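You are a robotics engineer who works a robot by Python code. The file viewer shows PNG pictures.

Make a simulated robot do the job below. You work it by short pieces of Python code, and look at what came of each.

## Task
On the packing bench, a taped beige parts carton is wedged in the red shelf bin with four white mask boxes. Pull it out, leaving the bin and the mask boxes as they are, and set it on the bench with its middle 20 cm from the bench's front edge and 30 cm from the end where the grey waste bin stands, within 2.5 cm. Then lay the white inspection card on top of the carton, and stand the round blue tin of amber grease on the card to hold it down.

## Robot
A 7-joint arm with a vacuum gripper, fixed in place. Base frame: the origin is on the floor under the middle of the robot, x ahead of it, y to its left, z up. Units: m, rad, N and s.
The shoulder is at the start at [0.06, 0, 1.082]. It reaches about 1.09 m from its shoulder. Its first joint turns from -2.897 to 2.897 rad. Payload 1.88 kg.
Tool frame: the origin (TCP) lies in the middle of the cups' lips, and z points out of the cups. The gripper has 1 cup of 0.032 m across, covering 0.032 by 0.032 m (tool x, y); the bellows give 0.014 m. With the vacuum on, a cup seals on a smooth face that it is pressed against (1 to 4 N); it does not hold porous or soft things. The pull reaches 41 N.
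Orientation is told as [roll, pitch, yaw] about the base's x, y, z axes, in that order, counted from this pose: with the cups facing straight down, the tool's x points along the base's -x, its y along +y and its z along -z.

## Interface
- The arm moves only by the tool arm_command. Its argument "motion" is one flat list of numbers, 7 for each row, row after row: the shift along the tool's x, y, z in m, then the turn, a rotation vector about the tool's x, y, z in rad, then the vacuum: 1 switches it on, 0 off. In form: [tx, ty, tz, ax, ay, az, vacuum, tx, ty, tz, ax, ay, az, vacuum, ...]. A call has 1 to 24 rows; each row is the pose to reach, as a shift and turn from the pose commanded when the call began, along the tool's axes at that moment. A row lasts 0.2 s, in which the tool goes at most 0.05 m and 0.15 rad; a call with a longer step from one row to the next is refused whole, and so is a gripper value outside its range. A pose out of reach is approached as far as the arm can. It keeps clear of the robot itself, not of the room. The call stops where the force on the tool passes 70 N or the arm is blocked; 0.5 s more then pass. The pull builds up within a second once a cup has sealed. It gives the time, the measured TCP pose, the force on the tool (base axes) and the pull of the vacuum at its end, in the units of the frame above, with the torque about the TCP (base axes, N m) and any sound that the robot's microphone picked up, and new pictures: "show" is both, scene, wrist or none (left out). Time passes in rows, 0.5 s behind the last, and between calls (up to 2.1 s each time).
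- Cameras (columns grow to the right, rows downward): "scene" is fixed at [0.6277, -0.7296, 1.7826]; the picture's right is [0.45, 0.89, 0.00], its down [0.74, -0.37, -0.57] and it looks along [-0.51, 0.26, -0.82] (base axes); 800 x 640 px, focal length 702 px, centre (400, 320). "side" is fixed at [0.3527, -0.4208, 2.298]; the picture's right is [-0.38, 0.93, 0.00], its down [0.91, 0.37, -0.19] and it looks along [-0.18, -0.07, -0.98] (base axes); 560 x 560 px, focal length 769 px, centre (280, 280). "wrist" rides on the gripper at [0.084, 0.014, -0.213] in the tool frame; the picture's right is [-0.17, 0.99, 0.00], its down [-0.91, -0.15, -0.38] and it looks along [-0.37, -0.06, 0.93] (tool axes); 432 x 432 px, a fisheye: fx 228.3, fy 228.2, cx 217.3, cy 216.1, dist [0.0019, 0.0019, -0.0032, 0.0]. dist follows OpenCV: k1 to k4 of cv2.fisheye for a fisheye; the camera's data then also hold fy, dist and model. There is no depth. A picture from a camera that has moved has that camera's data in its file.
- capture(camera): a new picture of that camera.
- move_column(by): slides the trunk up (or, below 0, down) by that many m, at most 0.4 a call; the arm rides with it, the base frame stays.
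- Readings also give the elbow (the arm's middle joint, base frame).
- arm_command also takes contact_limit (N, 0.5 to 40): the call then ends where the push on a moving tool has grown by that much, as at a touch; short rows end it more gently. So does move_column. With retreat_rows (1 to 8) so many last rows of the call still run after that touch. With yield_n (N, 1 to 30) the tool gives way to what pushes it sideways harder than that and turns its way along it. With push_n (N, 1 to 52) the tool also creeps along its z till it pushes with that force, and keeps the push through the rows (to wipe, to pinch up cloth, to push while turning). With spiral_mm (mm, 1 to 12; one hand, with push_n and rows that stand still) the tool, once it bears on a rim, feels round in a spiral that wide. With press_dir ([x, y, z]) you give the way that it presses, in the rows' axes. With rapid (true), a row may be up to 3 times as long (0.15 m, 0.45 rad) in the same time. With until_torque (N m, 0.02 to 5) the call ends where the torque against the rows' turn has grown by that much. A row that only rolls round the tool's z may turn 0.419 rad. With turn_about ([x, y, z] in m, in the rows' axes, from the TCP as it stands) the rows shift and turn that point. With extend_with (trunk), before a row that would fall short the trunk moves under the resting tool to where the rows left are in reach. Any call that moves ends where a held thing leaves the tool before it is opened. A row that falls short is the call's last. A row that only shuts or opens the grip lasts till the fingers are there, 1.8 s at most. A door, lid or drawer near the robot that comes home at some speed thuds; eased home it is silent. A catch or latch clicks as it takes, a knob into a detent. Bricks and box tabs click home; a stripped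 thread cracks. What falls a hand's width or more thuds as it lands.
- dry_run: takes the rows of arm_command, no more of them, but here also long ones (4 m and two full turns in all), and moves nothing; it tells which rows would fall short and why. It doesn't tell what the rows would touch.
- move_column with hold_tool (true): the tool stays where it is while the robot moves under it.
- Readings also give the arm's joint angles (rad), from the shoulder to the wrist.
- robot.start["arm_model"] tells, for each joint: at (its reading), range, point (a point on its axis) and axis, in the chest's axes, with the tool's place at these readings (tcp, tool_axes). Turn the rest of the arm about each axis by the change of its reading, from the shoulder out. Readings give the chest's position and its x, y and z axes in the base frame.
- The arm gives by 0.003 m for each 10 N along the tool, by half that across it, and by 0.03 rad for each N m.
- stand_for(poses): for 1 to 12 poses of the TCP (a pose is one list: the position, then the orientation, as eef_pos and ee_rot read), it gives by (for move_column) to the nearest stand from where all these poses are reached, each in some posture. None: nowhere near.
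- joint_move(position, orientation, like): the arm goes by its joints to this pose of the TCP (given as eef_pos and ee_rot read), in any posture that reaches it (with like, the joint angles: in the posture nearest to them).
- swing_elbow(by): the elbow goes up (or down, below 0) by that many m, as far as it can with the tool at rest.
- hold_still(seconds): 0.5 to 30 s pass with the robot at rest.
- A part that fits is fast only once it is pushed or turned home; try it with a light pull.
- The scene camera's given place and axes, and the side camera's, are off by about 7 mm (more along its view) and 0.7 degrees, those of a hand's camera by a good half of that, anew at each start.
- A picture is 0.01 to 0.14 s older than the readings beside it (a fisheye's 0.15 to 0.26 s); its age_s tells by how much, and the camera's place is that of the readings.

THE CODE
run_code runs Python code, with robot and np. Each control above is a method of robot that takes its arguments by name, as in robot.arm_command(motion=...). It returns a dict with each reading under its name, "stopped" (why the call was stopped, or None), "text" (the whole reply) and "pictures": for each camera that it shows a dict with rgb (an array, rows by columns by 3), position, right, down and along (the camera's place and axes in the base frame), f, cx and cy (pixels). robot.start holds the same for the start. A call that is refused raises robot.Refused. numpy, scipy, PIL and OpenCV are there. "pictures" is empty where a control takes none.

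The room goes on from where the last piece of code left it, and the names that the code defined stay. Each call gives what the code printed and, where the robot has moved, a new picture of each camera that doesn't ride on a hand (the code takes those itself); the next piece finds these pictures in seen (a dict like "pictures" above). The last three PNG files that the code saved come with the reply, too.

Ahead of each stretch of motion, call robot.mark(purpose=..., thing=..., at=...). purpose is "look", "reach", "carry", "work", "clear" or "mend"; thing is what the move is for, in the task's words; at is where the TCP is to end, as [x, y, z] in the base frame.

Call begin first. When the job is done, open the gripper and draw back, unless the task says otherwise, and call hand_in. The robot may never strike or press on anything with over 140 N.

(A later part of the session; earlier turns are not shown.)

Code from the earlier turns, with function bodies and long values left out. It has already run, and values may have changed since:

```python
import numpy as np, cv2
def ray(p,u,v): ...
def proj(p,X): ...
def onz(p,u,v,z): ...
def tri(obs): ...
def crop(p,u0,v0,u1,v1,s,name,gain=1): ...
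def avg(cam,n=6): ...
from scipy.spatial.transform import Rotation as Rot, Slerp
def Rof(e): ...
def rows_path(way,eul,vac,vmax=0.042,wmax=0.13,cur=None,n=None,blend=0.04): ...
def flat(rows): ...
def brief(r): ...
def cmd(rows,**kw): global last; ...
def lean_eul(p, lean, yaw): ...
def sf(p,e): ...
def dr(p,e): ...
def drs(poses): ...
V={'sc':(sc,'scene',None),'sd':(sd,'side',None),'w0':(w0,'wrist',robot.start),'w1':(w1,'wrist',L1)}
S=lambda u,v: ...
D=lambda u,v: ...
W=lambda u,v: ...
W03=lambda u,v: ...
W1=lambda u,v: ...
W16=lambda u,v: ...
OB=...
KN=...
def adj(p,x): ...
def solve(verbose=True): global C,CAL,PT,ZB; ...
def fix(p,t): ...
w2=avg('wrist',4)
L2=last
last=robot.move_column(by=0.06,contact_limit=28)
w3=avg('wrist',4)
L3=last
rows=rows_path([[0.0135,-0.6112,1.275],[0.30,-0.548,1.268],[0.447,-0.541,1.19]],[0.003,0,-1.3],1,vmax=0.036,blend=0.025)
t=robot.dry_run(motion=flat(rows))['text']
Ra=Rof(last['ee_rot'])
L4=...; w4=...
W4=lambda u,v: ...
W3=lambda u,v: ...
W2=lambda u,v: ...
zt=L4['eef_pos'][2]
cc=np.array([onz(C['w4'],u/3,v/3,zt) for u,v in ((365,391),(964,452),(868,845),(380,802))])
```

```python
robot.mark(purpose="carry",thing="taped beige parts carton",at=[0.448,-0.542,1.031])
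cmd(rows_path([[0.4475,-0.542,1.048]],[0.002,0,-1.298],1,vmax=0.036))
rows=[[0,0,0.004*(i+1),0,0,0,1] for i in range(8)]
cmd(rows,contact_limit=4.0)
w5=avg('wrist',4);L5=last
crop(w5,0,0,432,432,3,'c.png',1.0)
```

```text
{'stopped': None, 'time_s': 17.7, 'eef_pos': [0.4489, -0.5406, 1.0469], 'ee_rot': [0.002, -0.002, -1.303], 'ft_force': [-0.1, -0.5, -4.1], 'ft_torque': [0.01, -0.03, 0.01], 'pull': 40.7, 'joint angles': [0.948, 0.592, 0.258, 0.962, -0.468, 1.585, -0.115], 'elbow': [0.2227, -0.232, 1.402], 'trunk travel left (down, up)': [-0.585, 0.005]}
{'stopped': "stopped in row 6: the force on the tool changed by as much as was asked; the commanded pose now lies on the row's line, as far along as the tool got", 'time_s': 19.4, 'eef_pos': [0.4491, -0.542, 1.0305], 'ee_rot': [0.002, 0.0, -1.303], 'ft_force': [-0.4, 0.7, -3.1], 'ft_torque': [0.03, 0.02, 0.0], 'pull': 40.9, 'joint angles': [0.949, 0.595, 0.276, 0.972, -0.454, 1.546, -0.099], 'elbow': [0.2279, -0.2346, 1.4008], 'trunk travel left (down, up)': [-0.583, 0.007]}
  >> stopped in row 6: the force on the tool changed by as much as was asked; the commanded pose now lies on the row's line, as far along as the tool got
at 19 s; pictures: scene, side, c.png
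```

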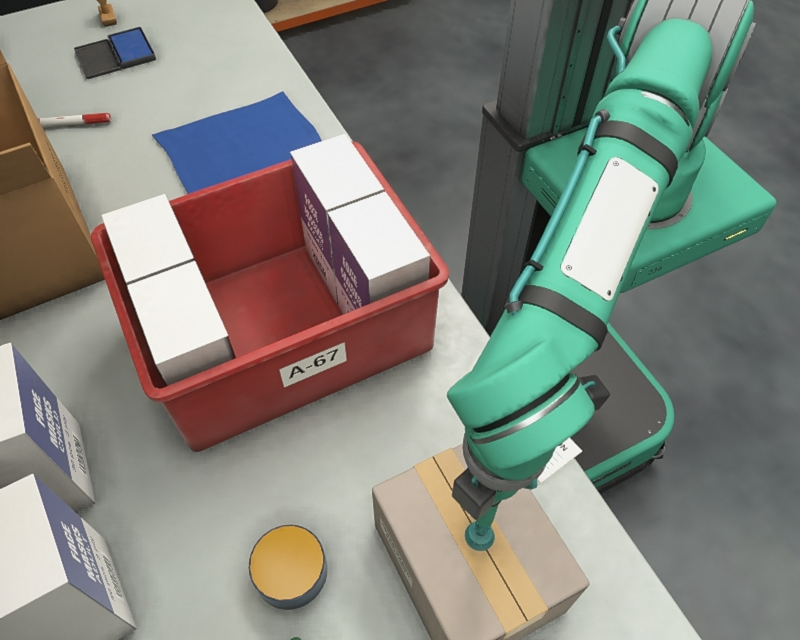

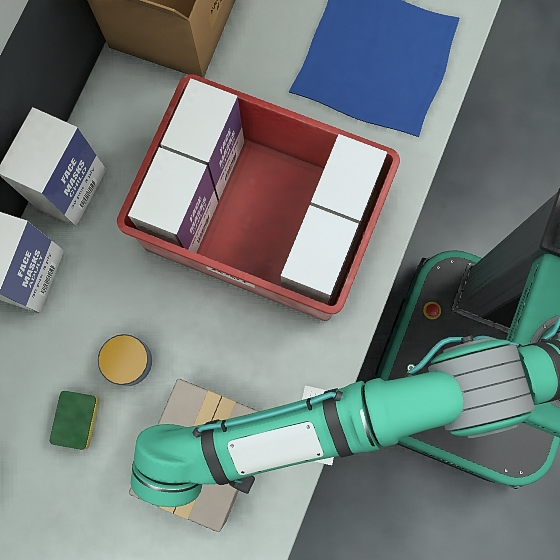

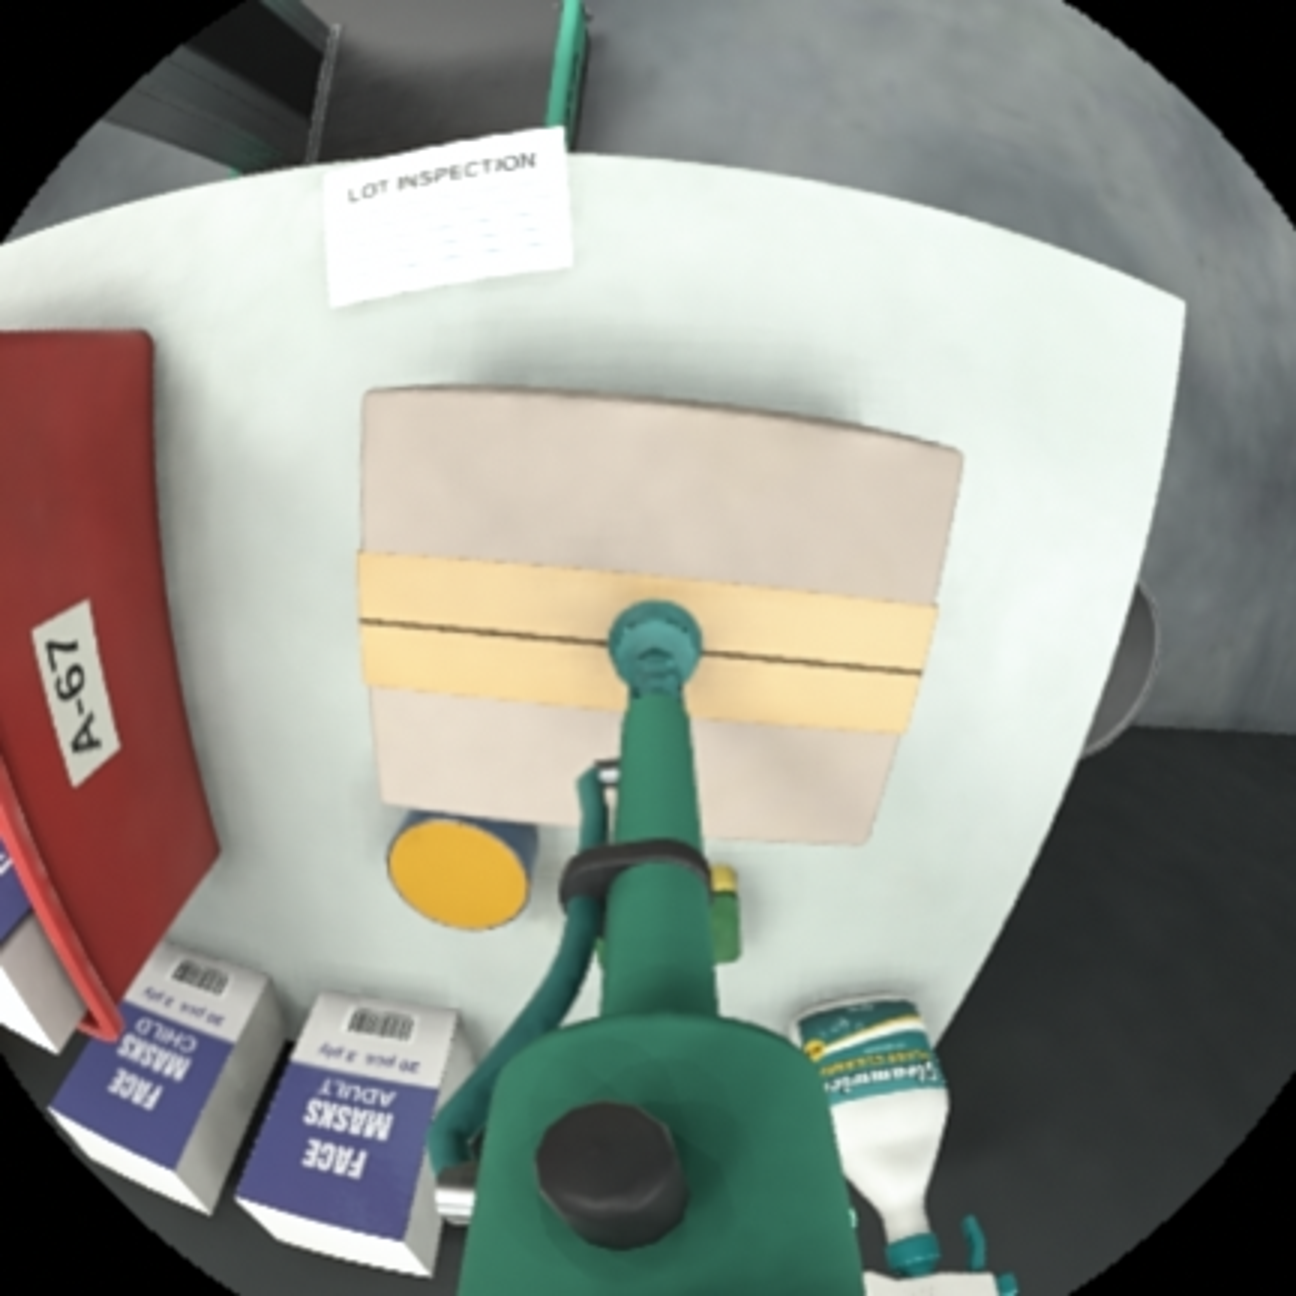

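```python
c5=fix(w5,'wrist')
cor=onz(c5,1186/3,302/3,ZB); e1=onz(c5,1139/3,582/3,ZB); e2=onz(c5,1080/3,760/3,ZB); f1=onz(c5,580/3,153/3,ZB)
cc=np.array([onz(c5,u/3,v/3,L5['eef_pos'][2]-0.001) for u,v in ((365,391),(964,452),(868,845),(380,802))]).mean(0)
print(cor,e1,e2,f1,cc,'from end',e1[0]-cc[0],'from front',f1[1]-cc[1])
card=np.array([onz(c5,u/3,v/3,ZB) for u,v in ((331,308),(324,168),(564,126),(574,266))]);print(card,card.mean(0))
if abs(e1[0]-cc[0]-0.3)<0.008 and abs(f1[1]-cc[1]-0.2)<0.008:
    robot.mark(purpose="clear",thing="taped beige parts carton",at=[0.449,-0.542,1.06])
    cmd([[0,0,0.001,0,0,0,1],[0,0,0.001,0,0,0,0],[0,0,0.001,0,0,0,0]])
    if last['pull']<2:
        cx_,cy_=card.mean(0)[:2]
        robot.mark(purpose="reach",thing="white inspection card",at=[float(cx_),float(cy_),0.905])
        rows=rows_path([[0.449,-0.542,1.085],[cx_,cy_,1.075],[cx_,cy_,0.925]],[0,0,-1.135],0,vmax=0.04,blend=0.04)
        print(len(rows),robot.dry_run(motion=flat(rows))['text'])
        cmd(rows)
        w6=avg('wrist',4);L6=last
        crop(w6,0,0,432,432,3,'c.png',1.0)
```

```text
[ 0.7437 -0.3444  0.9049] [ 0.7462 -0.5216  0.9049] [ 0.7459 -0.6476  0.9049] [ 0.3923 -0.3431  0.9049] [ 0.4441 -0.5431  1.0295] from end 0.30211533778924143 from front 0.19995880055205306
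[[ 0.2702 -0.4241  0.9049]
 [ 0.2575 -0.3455  0.9049]
 [ 0.3829 -0.3283  0.9049]
 [ 0.3954 -0.4027  0.9049]] [ 0.3265 -0.3751  0.9049]
{'stopped': None, 'time_s': 21.2, 'eef_pos': [0.4482, -0.5434, 1.0306], 'ee_rot': [0.002, 0.0, -1.303], 'ft_force': [-0.7, 0.1, 0.0], 'ft_torque': [0.02, 0.02, 0.0], 'pull': 0.1, 'joint angles': [0.949, 0.59, 0.279, 0.977, -0.45, 1.541, -0.099], 'elbow': [0.2274, -0.2339, 1.3993], 'trunk travel left (down, up)': [-0.583, 0.007]}
12 every row is in reach
{'stopped': None, 'time_s': 24.5, 'eef_pos': [0.3274, -0.3739, 0.9238], 'ee_rot': [0.003, 0.0, -1.139], 'ft_force': [0.0, 0.0, 0.2], 'ft_torque': [-0.01, -0.01, 0.0], 'pull': 0.1, 'joint angles': [0.951, 0.016, 0.649, 1.679, -0.243, 0.93, -0.061], 'elbow': [0.1494, -0.1276, 1.4708], 'trunk travel left (down, up)': [-0.583, 0.007]}
at 24 s; pictures: scene, side, c.png
```

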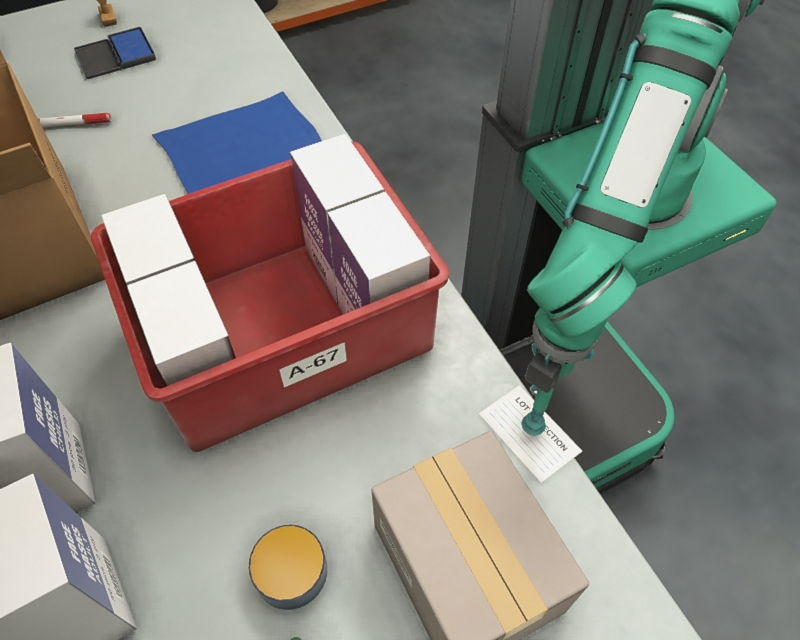

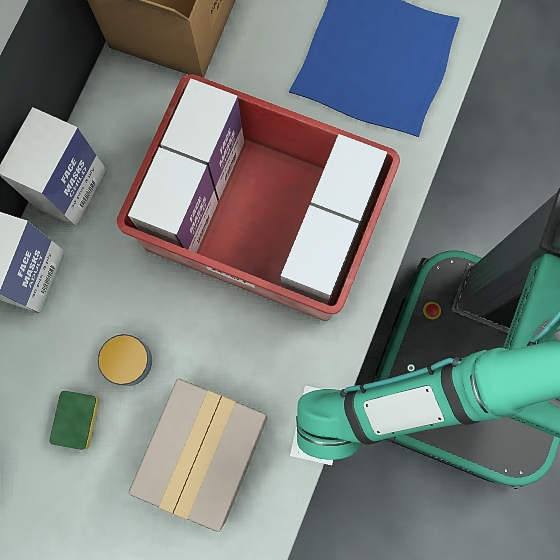

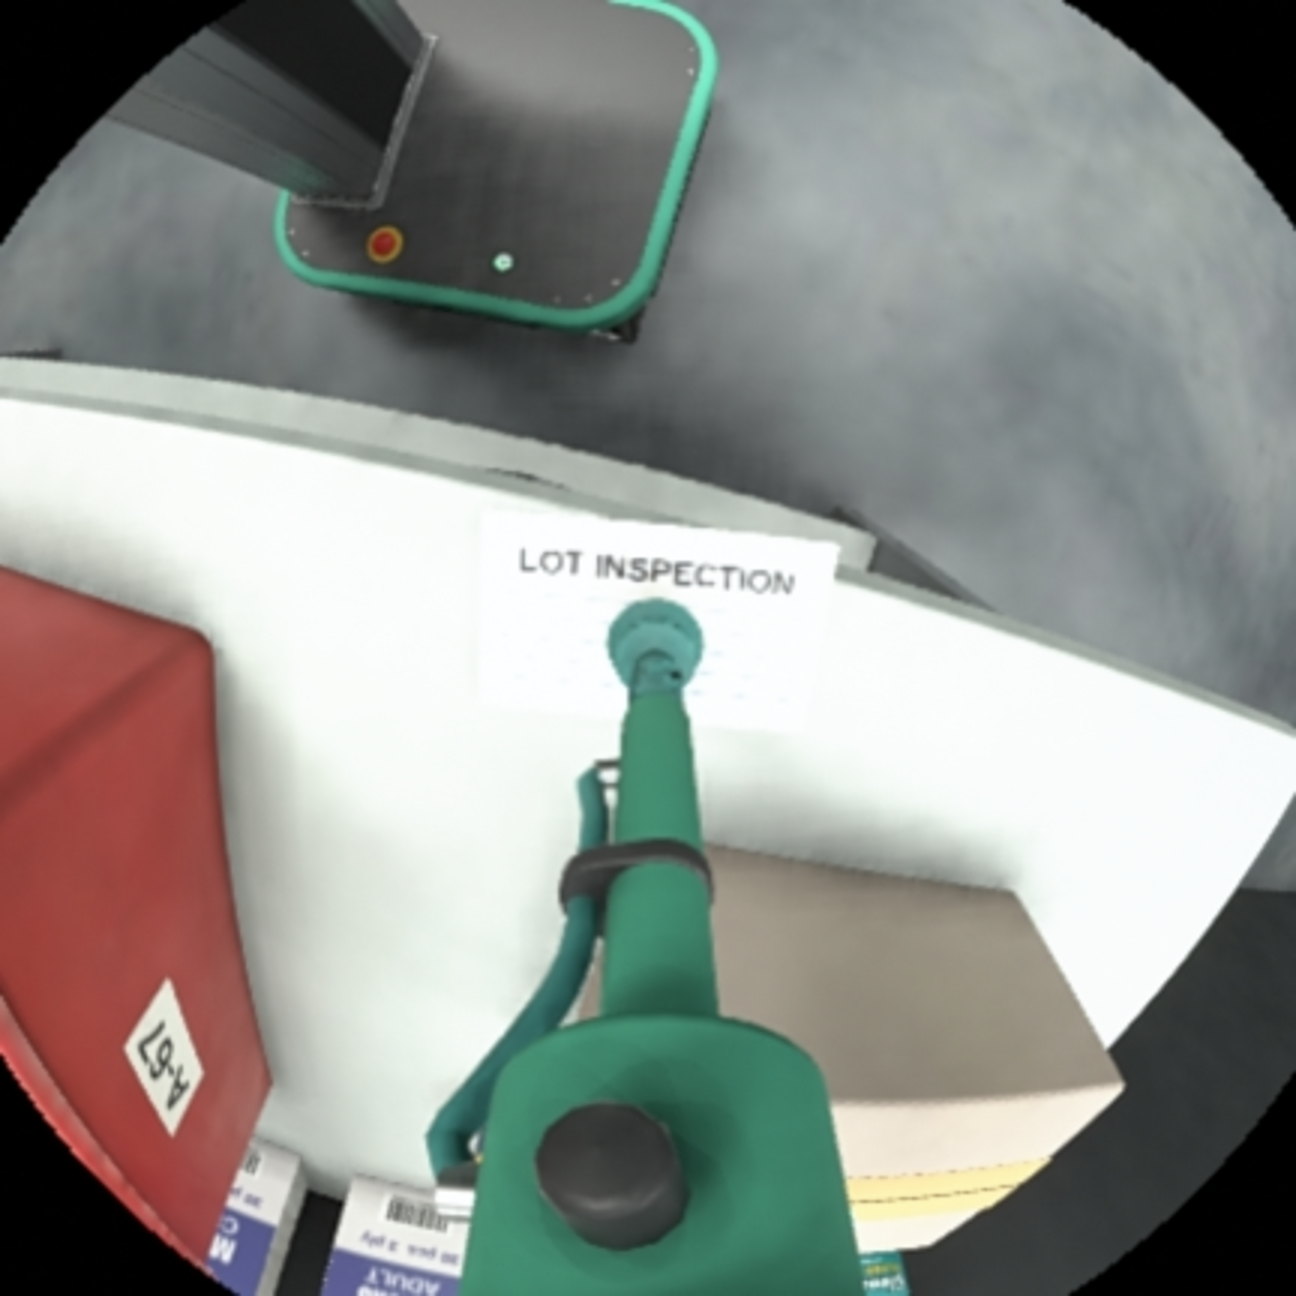

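```python
robot.mark(purpose="reach",thing="white inspection card",at=[0.327,-0.375,0.903])
rows=[[0,0,0.004*(i+1),0,0,0,1] for i in range(8)]
cmd(rows,contact_limit=3.0)
w7=avg('wrist',3);L7=last
crop(w7,108,108,324,324,5,'c.png',0.4)
```

```text
{'stopped': "stopped in row 8: the force on the tool changed by as much as was asked; the commanded pose now lies on the row's line, as far along as the tool got", 'time_s': 26.5, 'eef_pos': [0.3261, -0.3749, 0.9027], 'ee_rot': [0.002, -0.003, -1.131], 'ft_force': [-0.8, 0.2, 2.3], 'ft_torque': [0.0, 0.07, -0.03], 'pull': 10.7, 'joint angles': [0.953, 0.044, 0.675, 1.67, -0.227, 0.874, -0.054], 'elbow': [0.1611, -0.14, 1.462], 'trunk travel left (down, up)': [-0.582, 0.008]}
  >> stopped in row 8: the force on the tool changed by as much as was asked; the commanded pose now lies on the row's line, as far along as the tool got
at 27 s; pictures: scene, side, c.png
```

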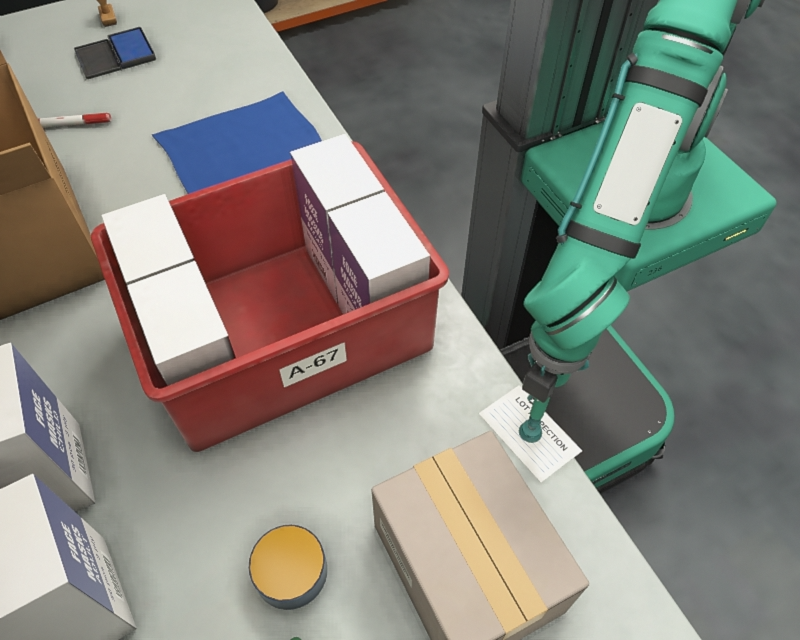

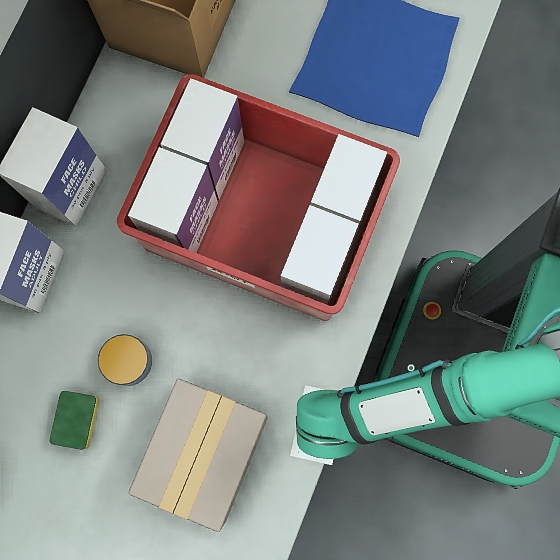

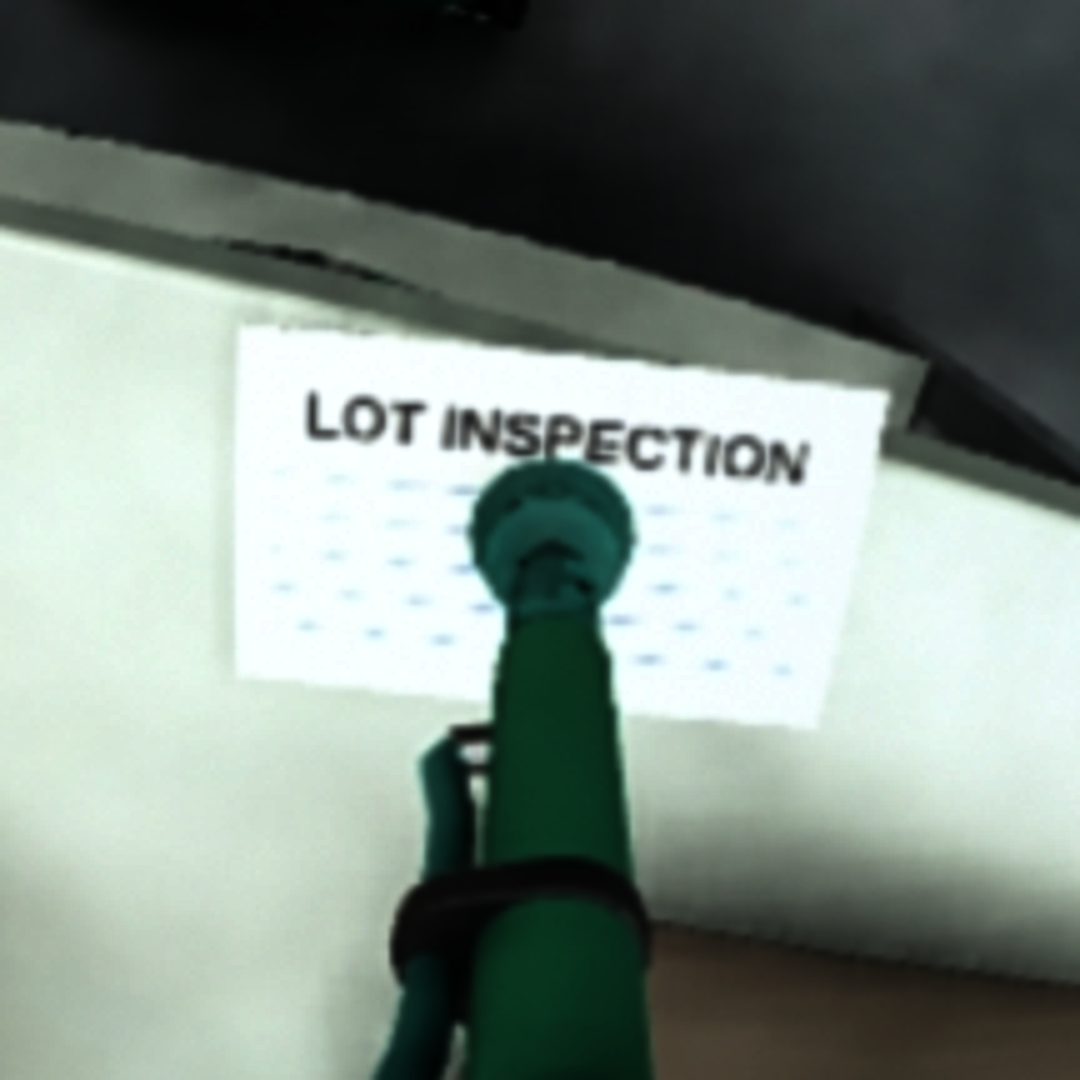

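```python
robot.mark(purpose="carry",thing="white inspection card",at=[0.445,-0.543,1.028])
rows=rows_path([[0.3265,-0.375,1.08],[0.445,-0.543,1.08],[0.445,-0.543,1.046]],[0,0,-1.293],1,vmax=0.034,blend=0.045)
print(len(rows),robot.dry_run(motion=flat(rows))['text'])
cmd(rows)
w8=avg('wrist',3);L8=last
crop(w8,0,0,432,432,3,'c.png',0.7)
```

```text
14 every row is in reach
{'stopped': None, 'time_s': 29.7, 'eef_pos': [0.4449, -0.5438, 1.044], 'ee_rot': [-0.005, 0.007, -1.296], 'ft_force': [-0.2, -0.2, -0.4], 'ft_torque': [0.0, -0.01, -0.02], 'pull': 11.4, 'joint angles': [0.955, 0.606, 0.246, 0.958, -0.478, 1.602, -0.136], 'elbow': [0.2307, -0.2327, 1.4035], 'trunk travel left (down, up)': [-0.582, 0.008]}
at 30 s; pictures: scene, side, c.png
```

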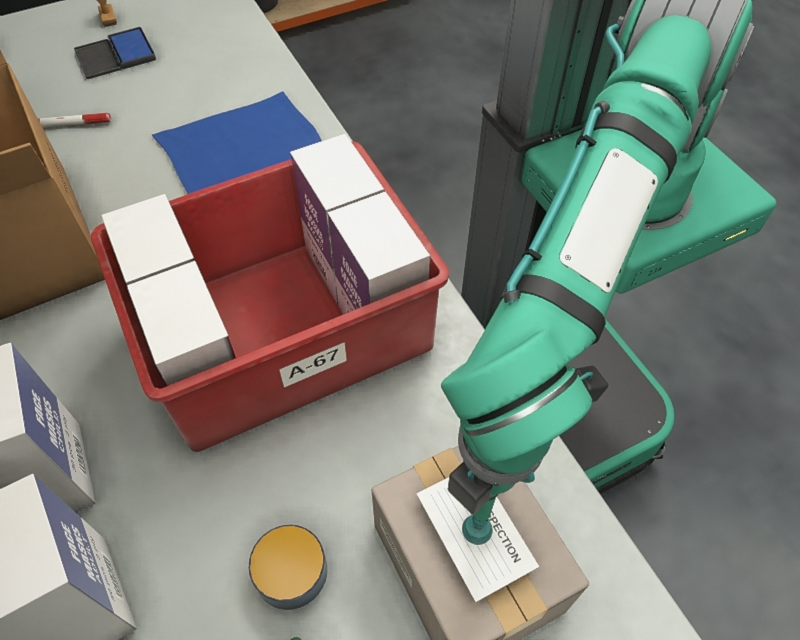

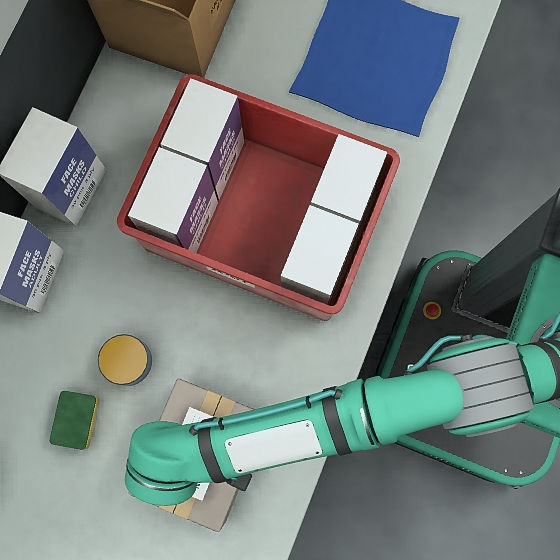

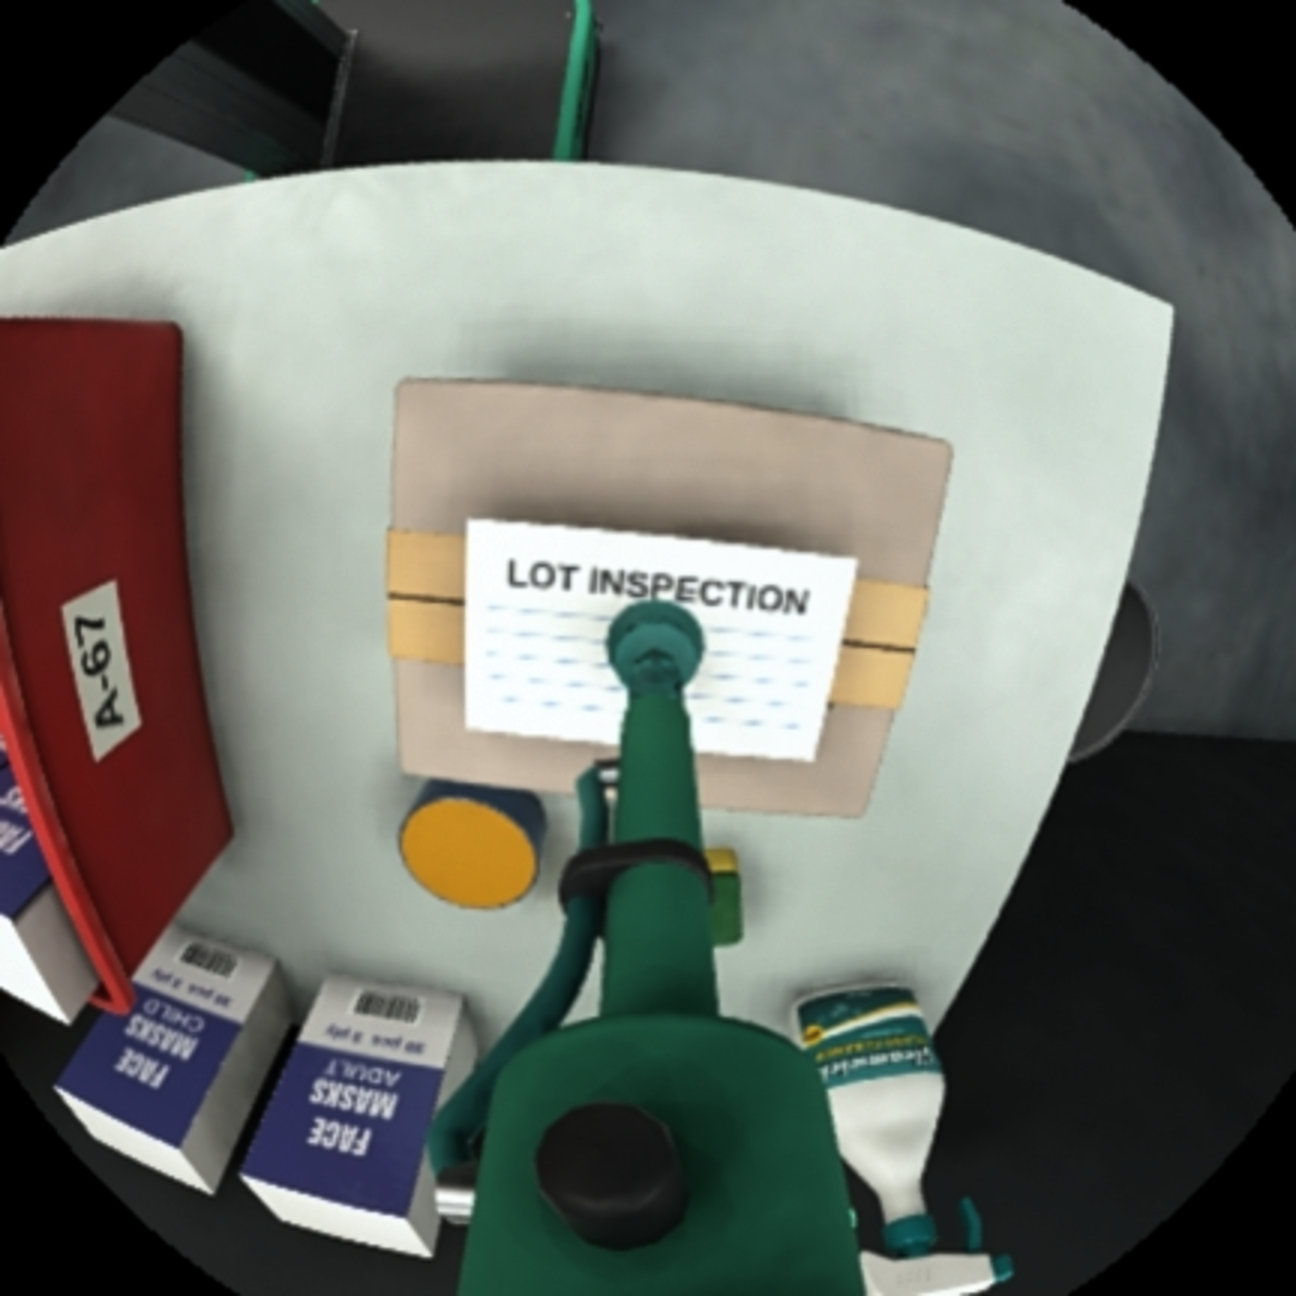

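```python
Ra=Rof(last['ee_rot']); rv=Rot.from_matrix(Ra.T@Rof([0,0,-1.296])).as_rotvec()*0.7
d=Ra.T@np.array([0,0,-1.])
rows=[list(d*0.004*(i+1))+list(rv*min(1,(i+1)/2))+[1] for i in range(7)]
cmd(rows,contact_limit=2.5)
if last['stopped'] and last['eef_pos'][2]<1.035:
    robot.mark(purpose="clear",thing="white inspection card",at=[0.445,-0.543,1.06])
    cmd([[0,0,0,0,0,0,0]]*2)
c8=fix(w8,'wrist')
print('tin rim',[onz(c8,u/3,v/3,0.9366) for u,v in ((400,843),(539,865),(462,797),(482,909))])
for p in ([0.349,-0.7396,0.934],[0.346,-0.731,0.934],[0.343,-0.722,0.934],[0.346,-0.731,1.0],[0.346,-0.731,1.08]):
    for l in (0,2,3,4,6,8): print(p,l,drs([(p,lean_eul(p,np.radians(l),-1.3))])[:90])
```

```text
{'stopped': "stopped in row 5: the force on the tool changed by as much as was asked; the commanded pose now lies on the row's line, as far along as the tool got", 'time_s': 31.2, 'eef_pos': [0.4457, -0.5441, 1.0314], 'ee_rot': [-0.003, -0.003, -1.295], 'ft_force': [-1.0, -0.5, 0.8], 'ft_torque': [0.03, -0.04, -0.03], 'pull': 11.5, 'joint angles': [0.953, 0.59, 0.272, 0.981, -0.456, 1.543, -0.108], 'elbow': [0.2246, -0.2337, 1.4039], 'trunk travel left (down, up)': [-0.582, 0.008]}
  >> stopped in row 5: the force on the tool changed by as much as was asked; the commanded pose now lies on the row's line, as far along as the tool got
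{'stopped': None, 'time_s': 32.3, 'eef_pos': [0.4456, -0.5435, 1.0306], 'ee_rot': [-0.005, -0.003, -1.295], 'ft_force': [0.6, 0.2, 0.4], 'ft_torque': [-0.02, 0.01, 0.04], 'pull': 0.0, 'joint angles': [0.951, 0.592, 0.271, 0.979, -0.457, 1.545, -0.11], 'elbow': [0.2285, -0.2344, 1.402], 'trunk travel left (down, up)': [-0.582, 0.008]}
tin rim [array([ 0.306 , -0.7355,  0.9366]), array([ 0.3946, -0.7374,  0.9366]), array([ 0.3482, -0.6933,  0.9366]), array([ 0.3574, -0.782 ,  0.9366])]
[0.349, -0.7396, 0.934] 0 would fall short: row 1 (row 1: the arm is stretched; short by 0.025 m and 0.0 rad; no cle
[0.349, -0.7396, 0.934] 2 every row is in reach
[0.349, -0.7396, 0.934] 3 every row is in reach
[0.349, -0.7396, 0.934] 4 every row is in reach
[0.349, -0.7396, 0.934] 6 every row is in reach
[0.349, -0.7396, 0.934] 8 every row is in reach
[0.346, -0.731, 0.934] 0 would fall short: row 1 (row 1: the arm is stretched; short by 0.008 m and 0.0 rad; no cle
[0.346, -0.731, 0.934] 2 every row is in reach
[0.346, -0.731, 0.934] 3 every row is in reach
[0.346, -0.731, 0.934] 4 every row is in reach
[0.346, -0.731, 0.934] 6 every row is in reach
[0.346, -0.731, 0.934] 8 every row is in reach
[0.343, -0.722, 0.934] 0 every row is in reach
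[0.343, -0.722, 0.934] 2 every row is in reach
[0.343, -0.722, 0.934] 3 every row is in reach
[0.343, -0.722, 0.934] 4 every row is in reach
[0.343, -0.722, 0.934] 6 every row is in reach
[0.343, -0.722, 0.934] 8 every row is in reach
[0.346, -0.731, 1.0] 0 would fall short: row 1 (row 1: the arm is stretched; short by 0.024 m and 0.0 rad; no cle
[0.346, -0.731, 1.0] 2 would fall short: row 1 (row 1: the arm is stretched; short by 0.009 m and 0.0 rad; no cle
[0.346, -0.731, 1.0] 3 every row is in reach
[0.346, -0.731, 1.0] 4 every row is in reach
[0.346, -0.731, 1.0] 6 every row is in reach
[0.346, -0.731, 1.0] 8 every row is in reach
[0.346, -0.731, 1.08] 0 would fall short: row 1 (row 1: the arm is stretched; short by 0.056 m and 0.0 rad; no cle
[0.346, -0.731, 1.08] 2 would fall short: row 1 (row 1: the arm is stretched; short by 0.044 m and 0.0 rad; no cle
[0.346, -0.731, 1.08] 3 would fall short: row 1 (row 1: the arm is stretched; short by 0.034 m and 0.0 rad; no cle
[0.346, -0.731, 1.08] 4 would fall short: row 1 (row 1: the arm is stretched; short by 0.028 m and 0.0 rad; no cle
[0.346, -0.731, 1.08] 6 would fall short: row 1 (row 1: the arm is stretched; short by 0.009 m and 0.0 rad; no cle
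[0.346, -0.731, 1.08] 8 every row is in reach
at 32 s; pictures: scene, side
```

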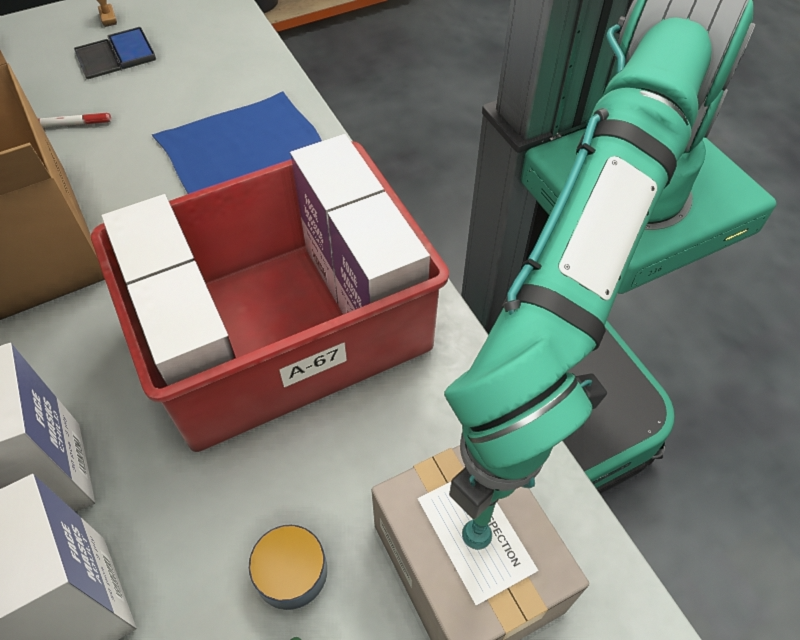

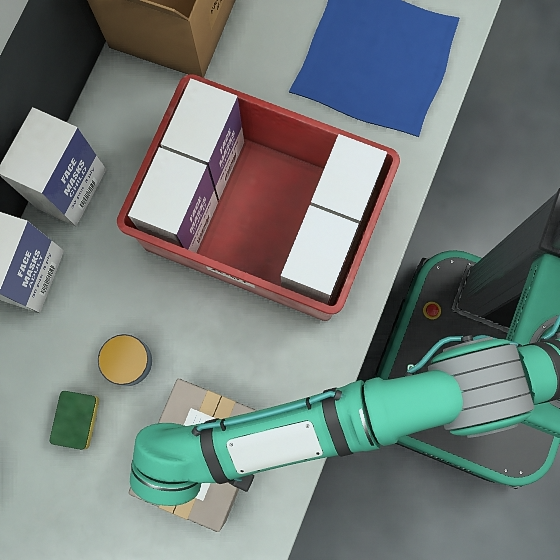

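```python
pt=[0.3485,-0.734,0.958]
eT=lean_eul(pt,np.radians(4.5),-1.3)
rows=rows_path([[0.4456,-0.5435,1.075],[0.352,-0.69,1.06],pt],eT,0,vmax=0.036,blend=0.04)
t=robot.dry_run(motion=flat(rows))['text'];print(len(rows),t)
Ra=Rof(last['ee_rot']); print(np.array([np.array(last['eef_pos'])+Ra@np.array(r[:3]) for r in rows]))
if t.startswith('every'):
    robot.mark(purpose="reach",thing="round blue tin of amber grease",at=[0.3485,-0.735,0.935])
    cmd(rows)
    w9=avg('wrist',6);L9=last
    crop(w9,0,0,432,432,3,'c.png',1.0)
    crop(w9,156,146,276,266,8,'b.png',1.0)
```

```text
11 every row is in reach
[[ 0.4456 -0.5435  1.0396]
 [ 0.4437 -0.5464  1.0636]
 [ 0.4267 -0.573   1.0718]
 [ 0.408  -0.6024  1.069 ]
 [ 0.3892 -0.6317  1.066 ]
 [ 0.3705 -0.6611  1.0627]
 [ 0.3556 -0.6888  1.0488]
 [ 0.3506 -0.7073  1.02  ]
 [ 0.3496 -0.7206  0.989 ]
 [ 0.3488 -0.7304  0.9663]
 [ 0.3485 -0.734   0.958 ]]
{'stopped': None, 'time_s': 35.5, 'eef_pos': [0.3489, -0.7345, 0.9598], 'ee_rot': [0.011, -0.074, -1.302], 'ft_force': [-0.8, 0.3, 0.3], 'ft_torque': [0.02, 0.0, 0.02], 'pull': 0.0, 'joint angles': [1.197, 1.148, 0.033, 0.475, -0.51, 1.689, -0.41], 'elbow': [0.1987, -0.3543, 1.2578], 'trunk travel left (down, up)': [-0.582, 0.008]}
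at 36 s; pictures: scene, side, c.png, b.png
```

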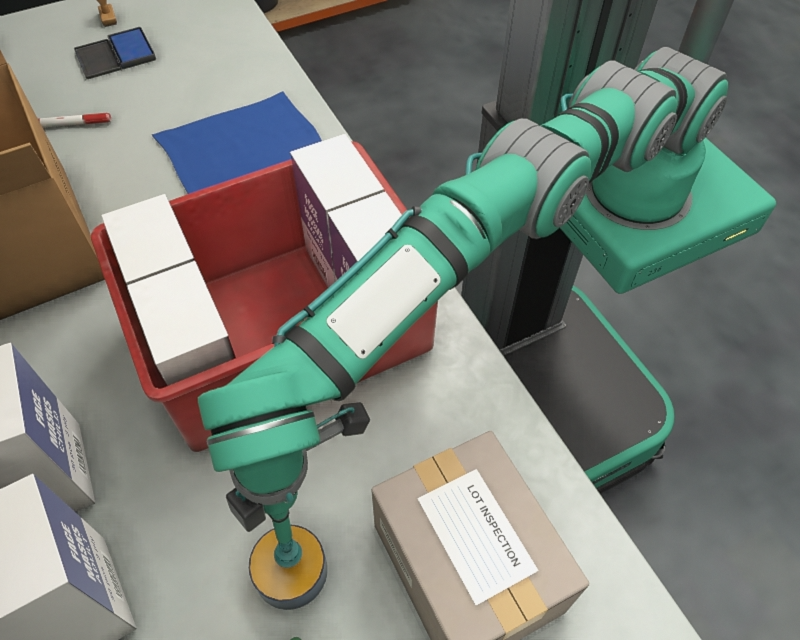

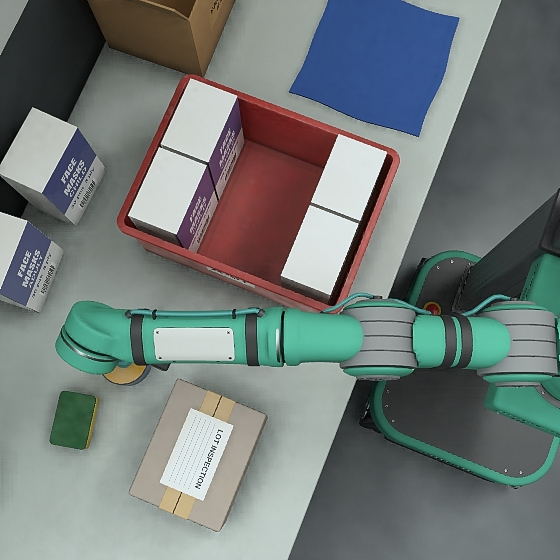

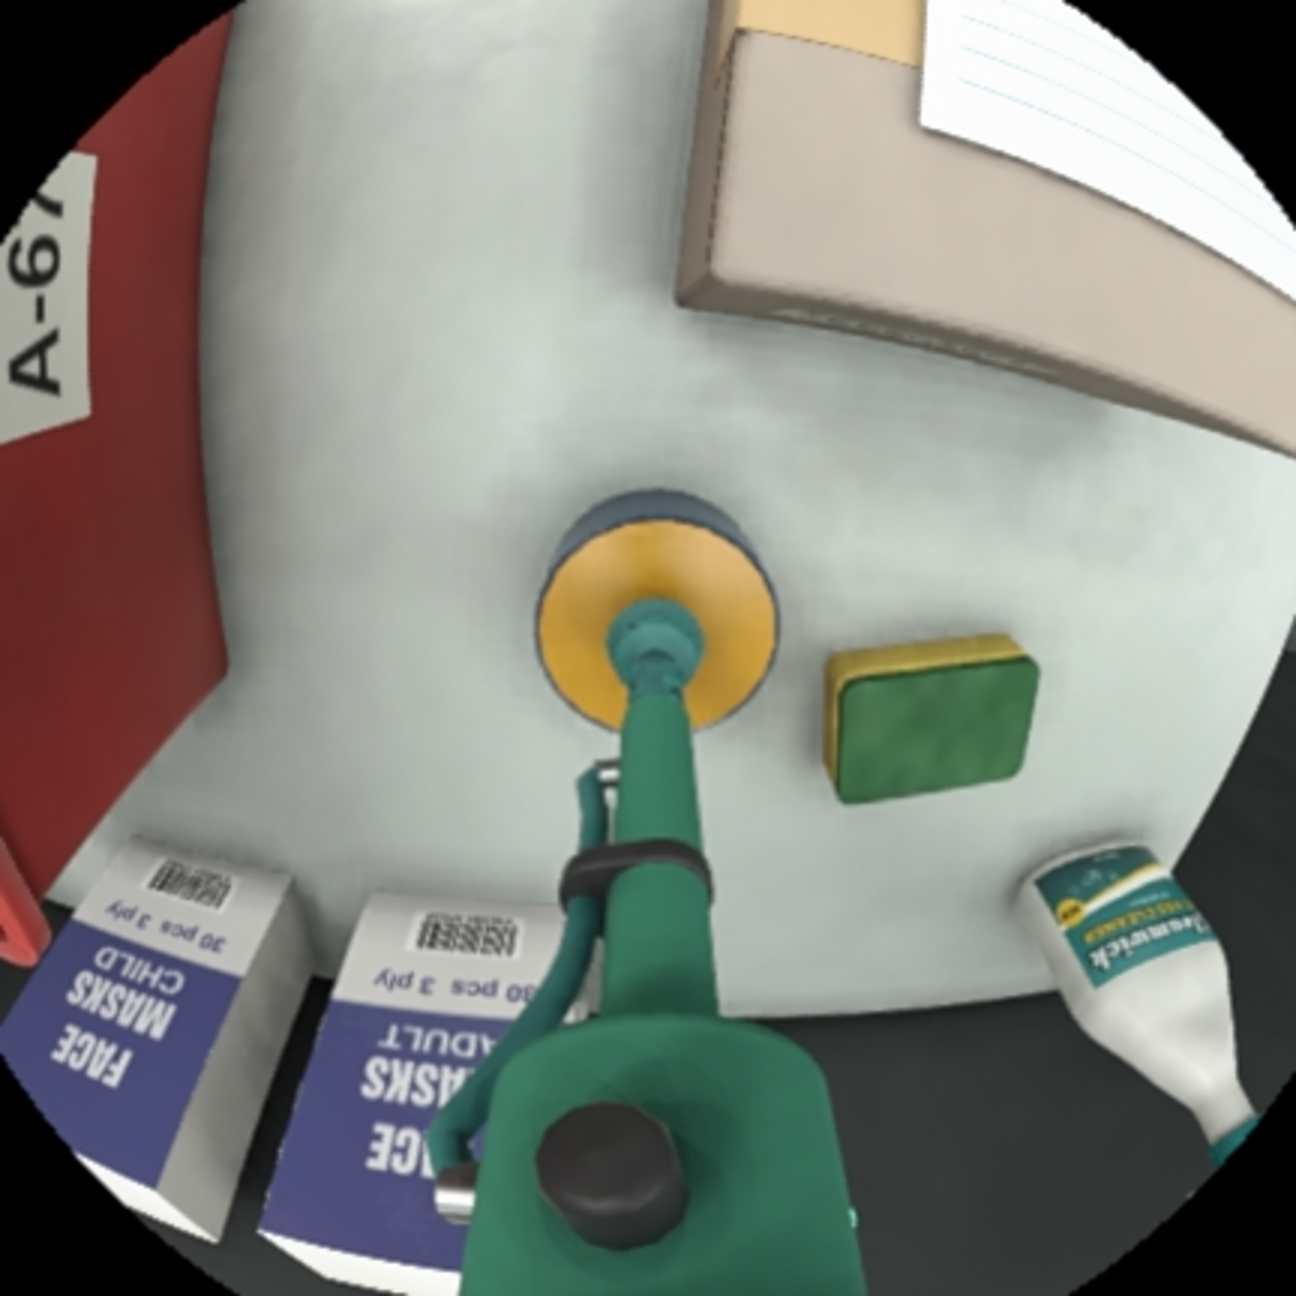

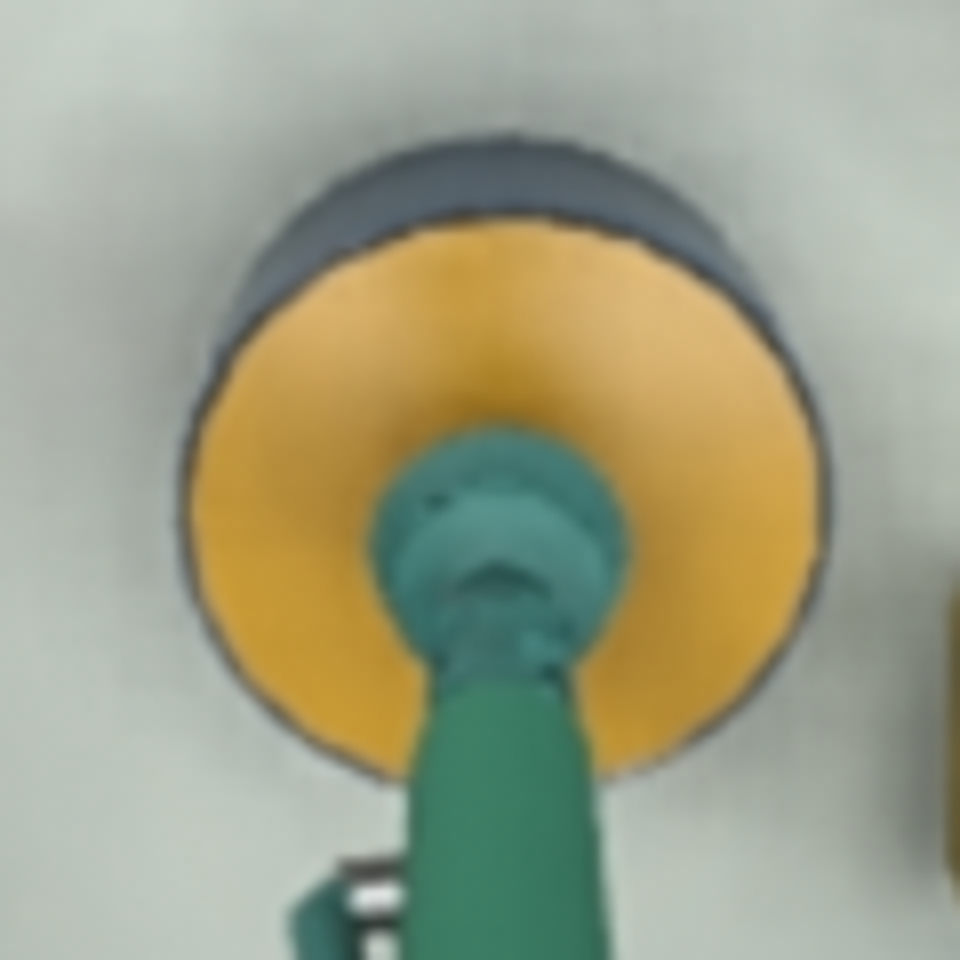

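```python
c9=fix(w9,'wrist')
rim=np.array([onz(c9,156+u/8,146+v/8,0.9366) for u,v in ((180,505),(833,500),(505,212),(390,787),(610,782))])
A=np.c_[2*rim[:,:2],np.ones(5)];s=np.linalg.lstsq(A,(rim[:,:2]**2).sum(1),rcond=None)[0];print('tin',s[:2],np.sqrt(s[2]+s[0]**2+s[1]**2))
Ra=Rof(last['ee_rot']);p0=np.array(last['eef_pos'])
goal=np.array([0.349,-0.7355,0.926]); rv=Rot.from_matrix(Ra.T@Rof(lean_eul(goal,np.radians(3.2),-1.3))).as_rotvec()
n=8
rows=[list(Ra.T@(goal-p0)*(i+1)/n)+list(rv*min(1,(i+1)/4))+[1] for i in range(n)]
t=robot.dry_run(motion=flat(rows))['text'];print(t)
if t.startswith('every'):
    cmd(rows,contact_limit=3.0)
    w10=avg('wrist',3);L10=last
    crop(w10,156,146,276,266,8,'b.png',1.0)
```

```text
tin [ 0.3505 -0.7425] 0.04531590100561213
every row is in reach
{'stopped': "stopped in row 5: the force on the tool changed by as much as was asked; the commanded pose now lies on the row's line, as far along as the tool got", 'time_s': 37.1, 'eef_pos': [0.349, -0.731, 0.943], 'ee_rot': [0.008, -0.061, -1.3], 'ft_force': [-0.1, 0.1, -3.3], 'ft_torque': [0.02, 0.01, -0.01], 'pull': 40.5, 'joint angles': [1.196, 1.192, 0.019, 0.452, -0.518, 1.7, -0.412], 'elbow': [0.1994, -0.3562, 1.2445], 'trunk travel left (down, up)': [-0.582, 0.008]}
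  >> stopped in row 5: the force on the tool changed by as much as was asked; the commanded pose now lies on the row's line, as far along as the tool got
at 37 s; pictures: scene, side, b.png
```

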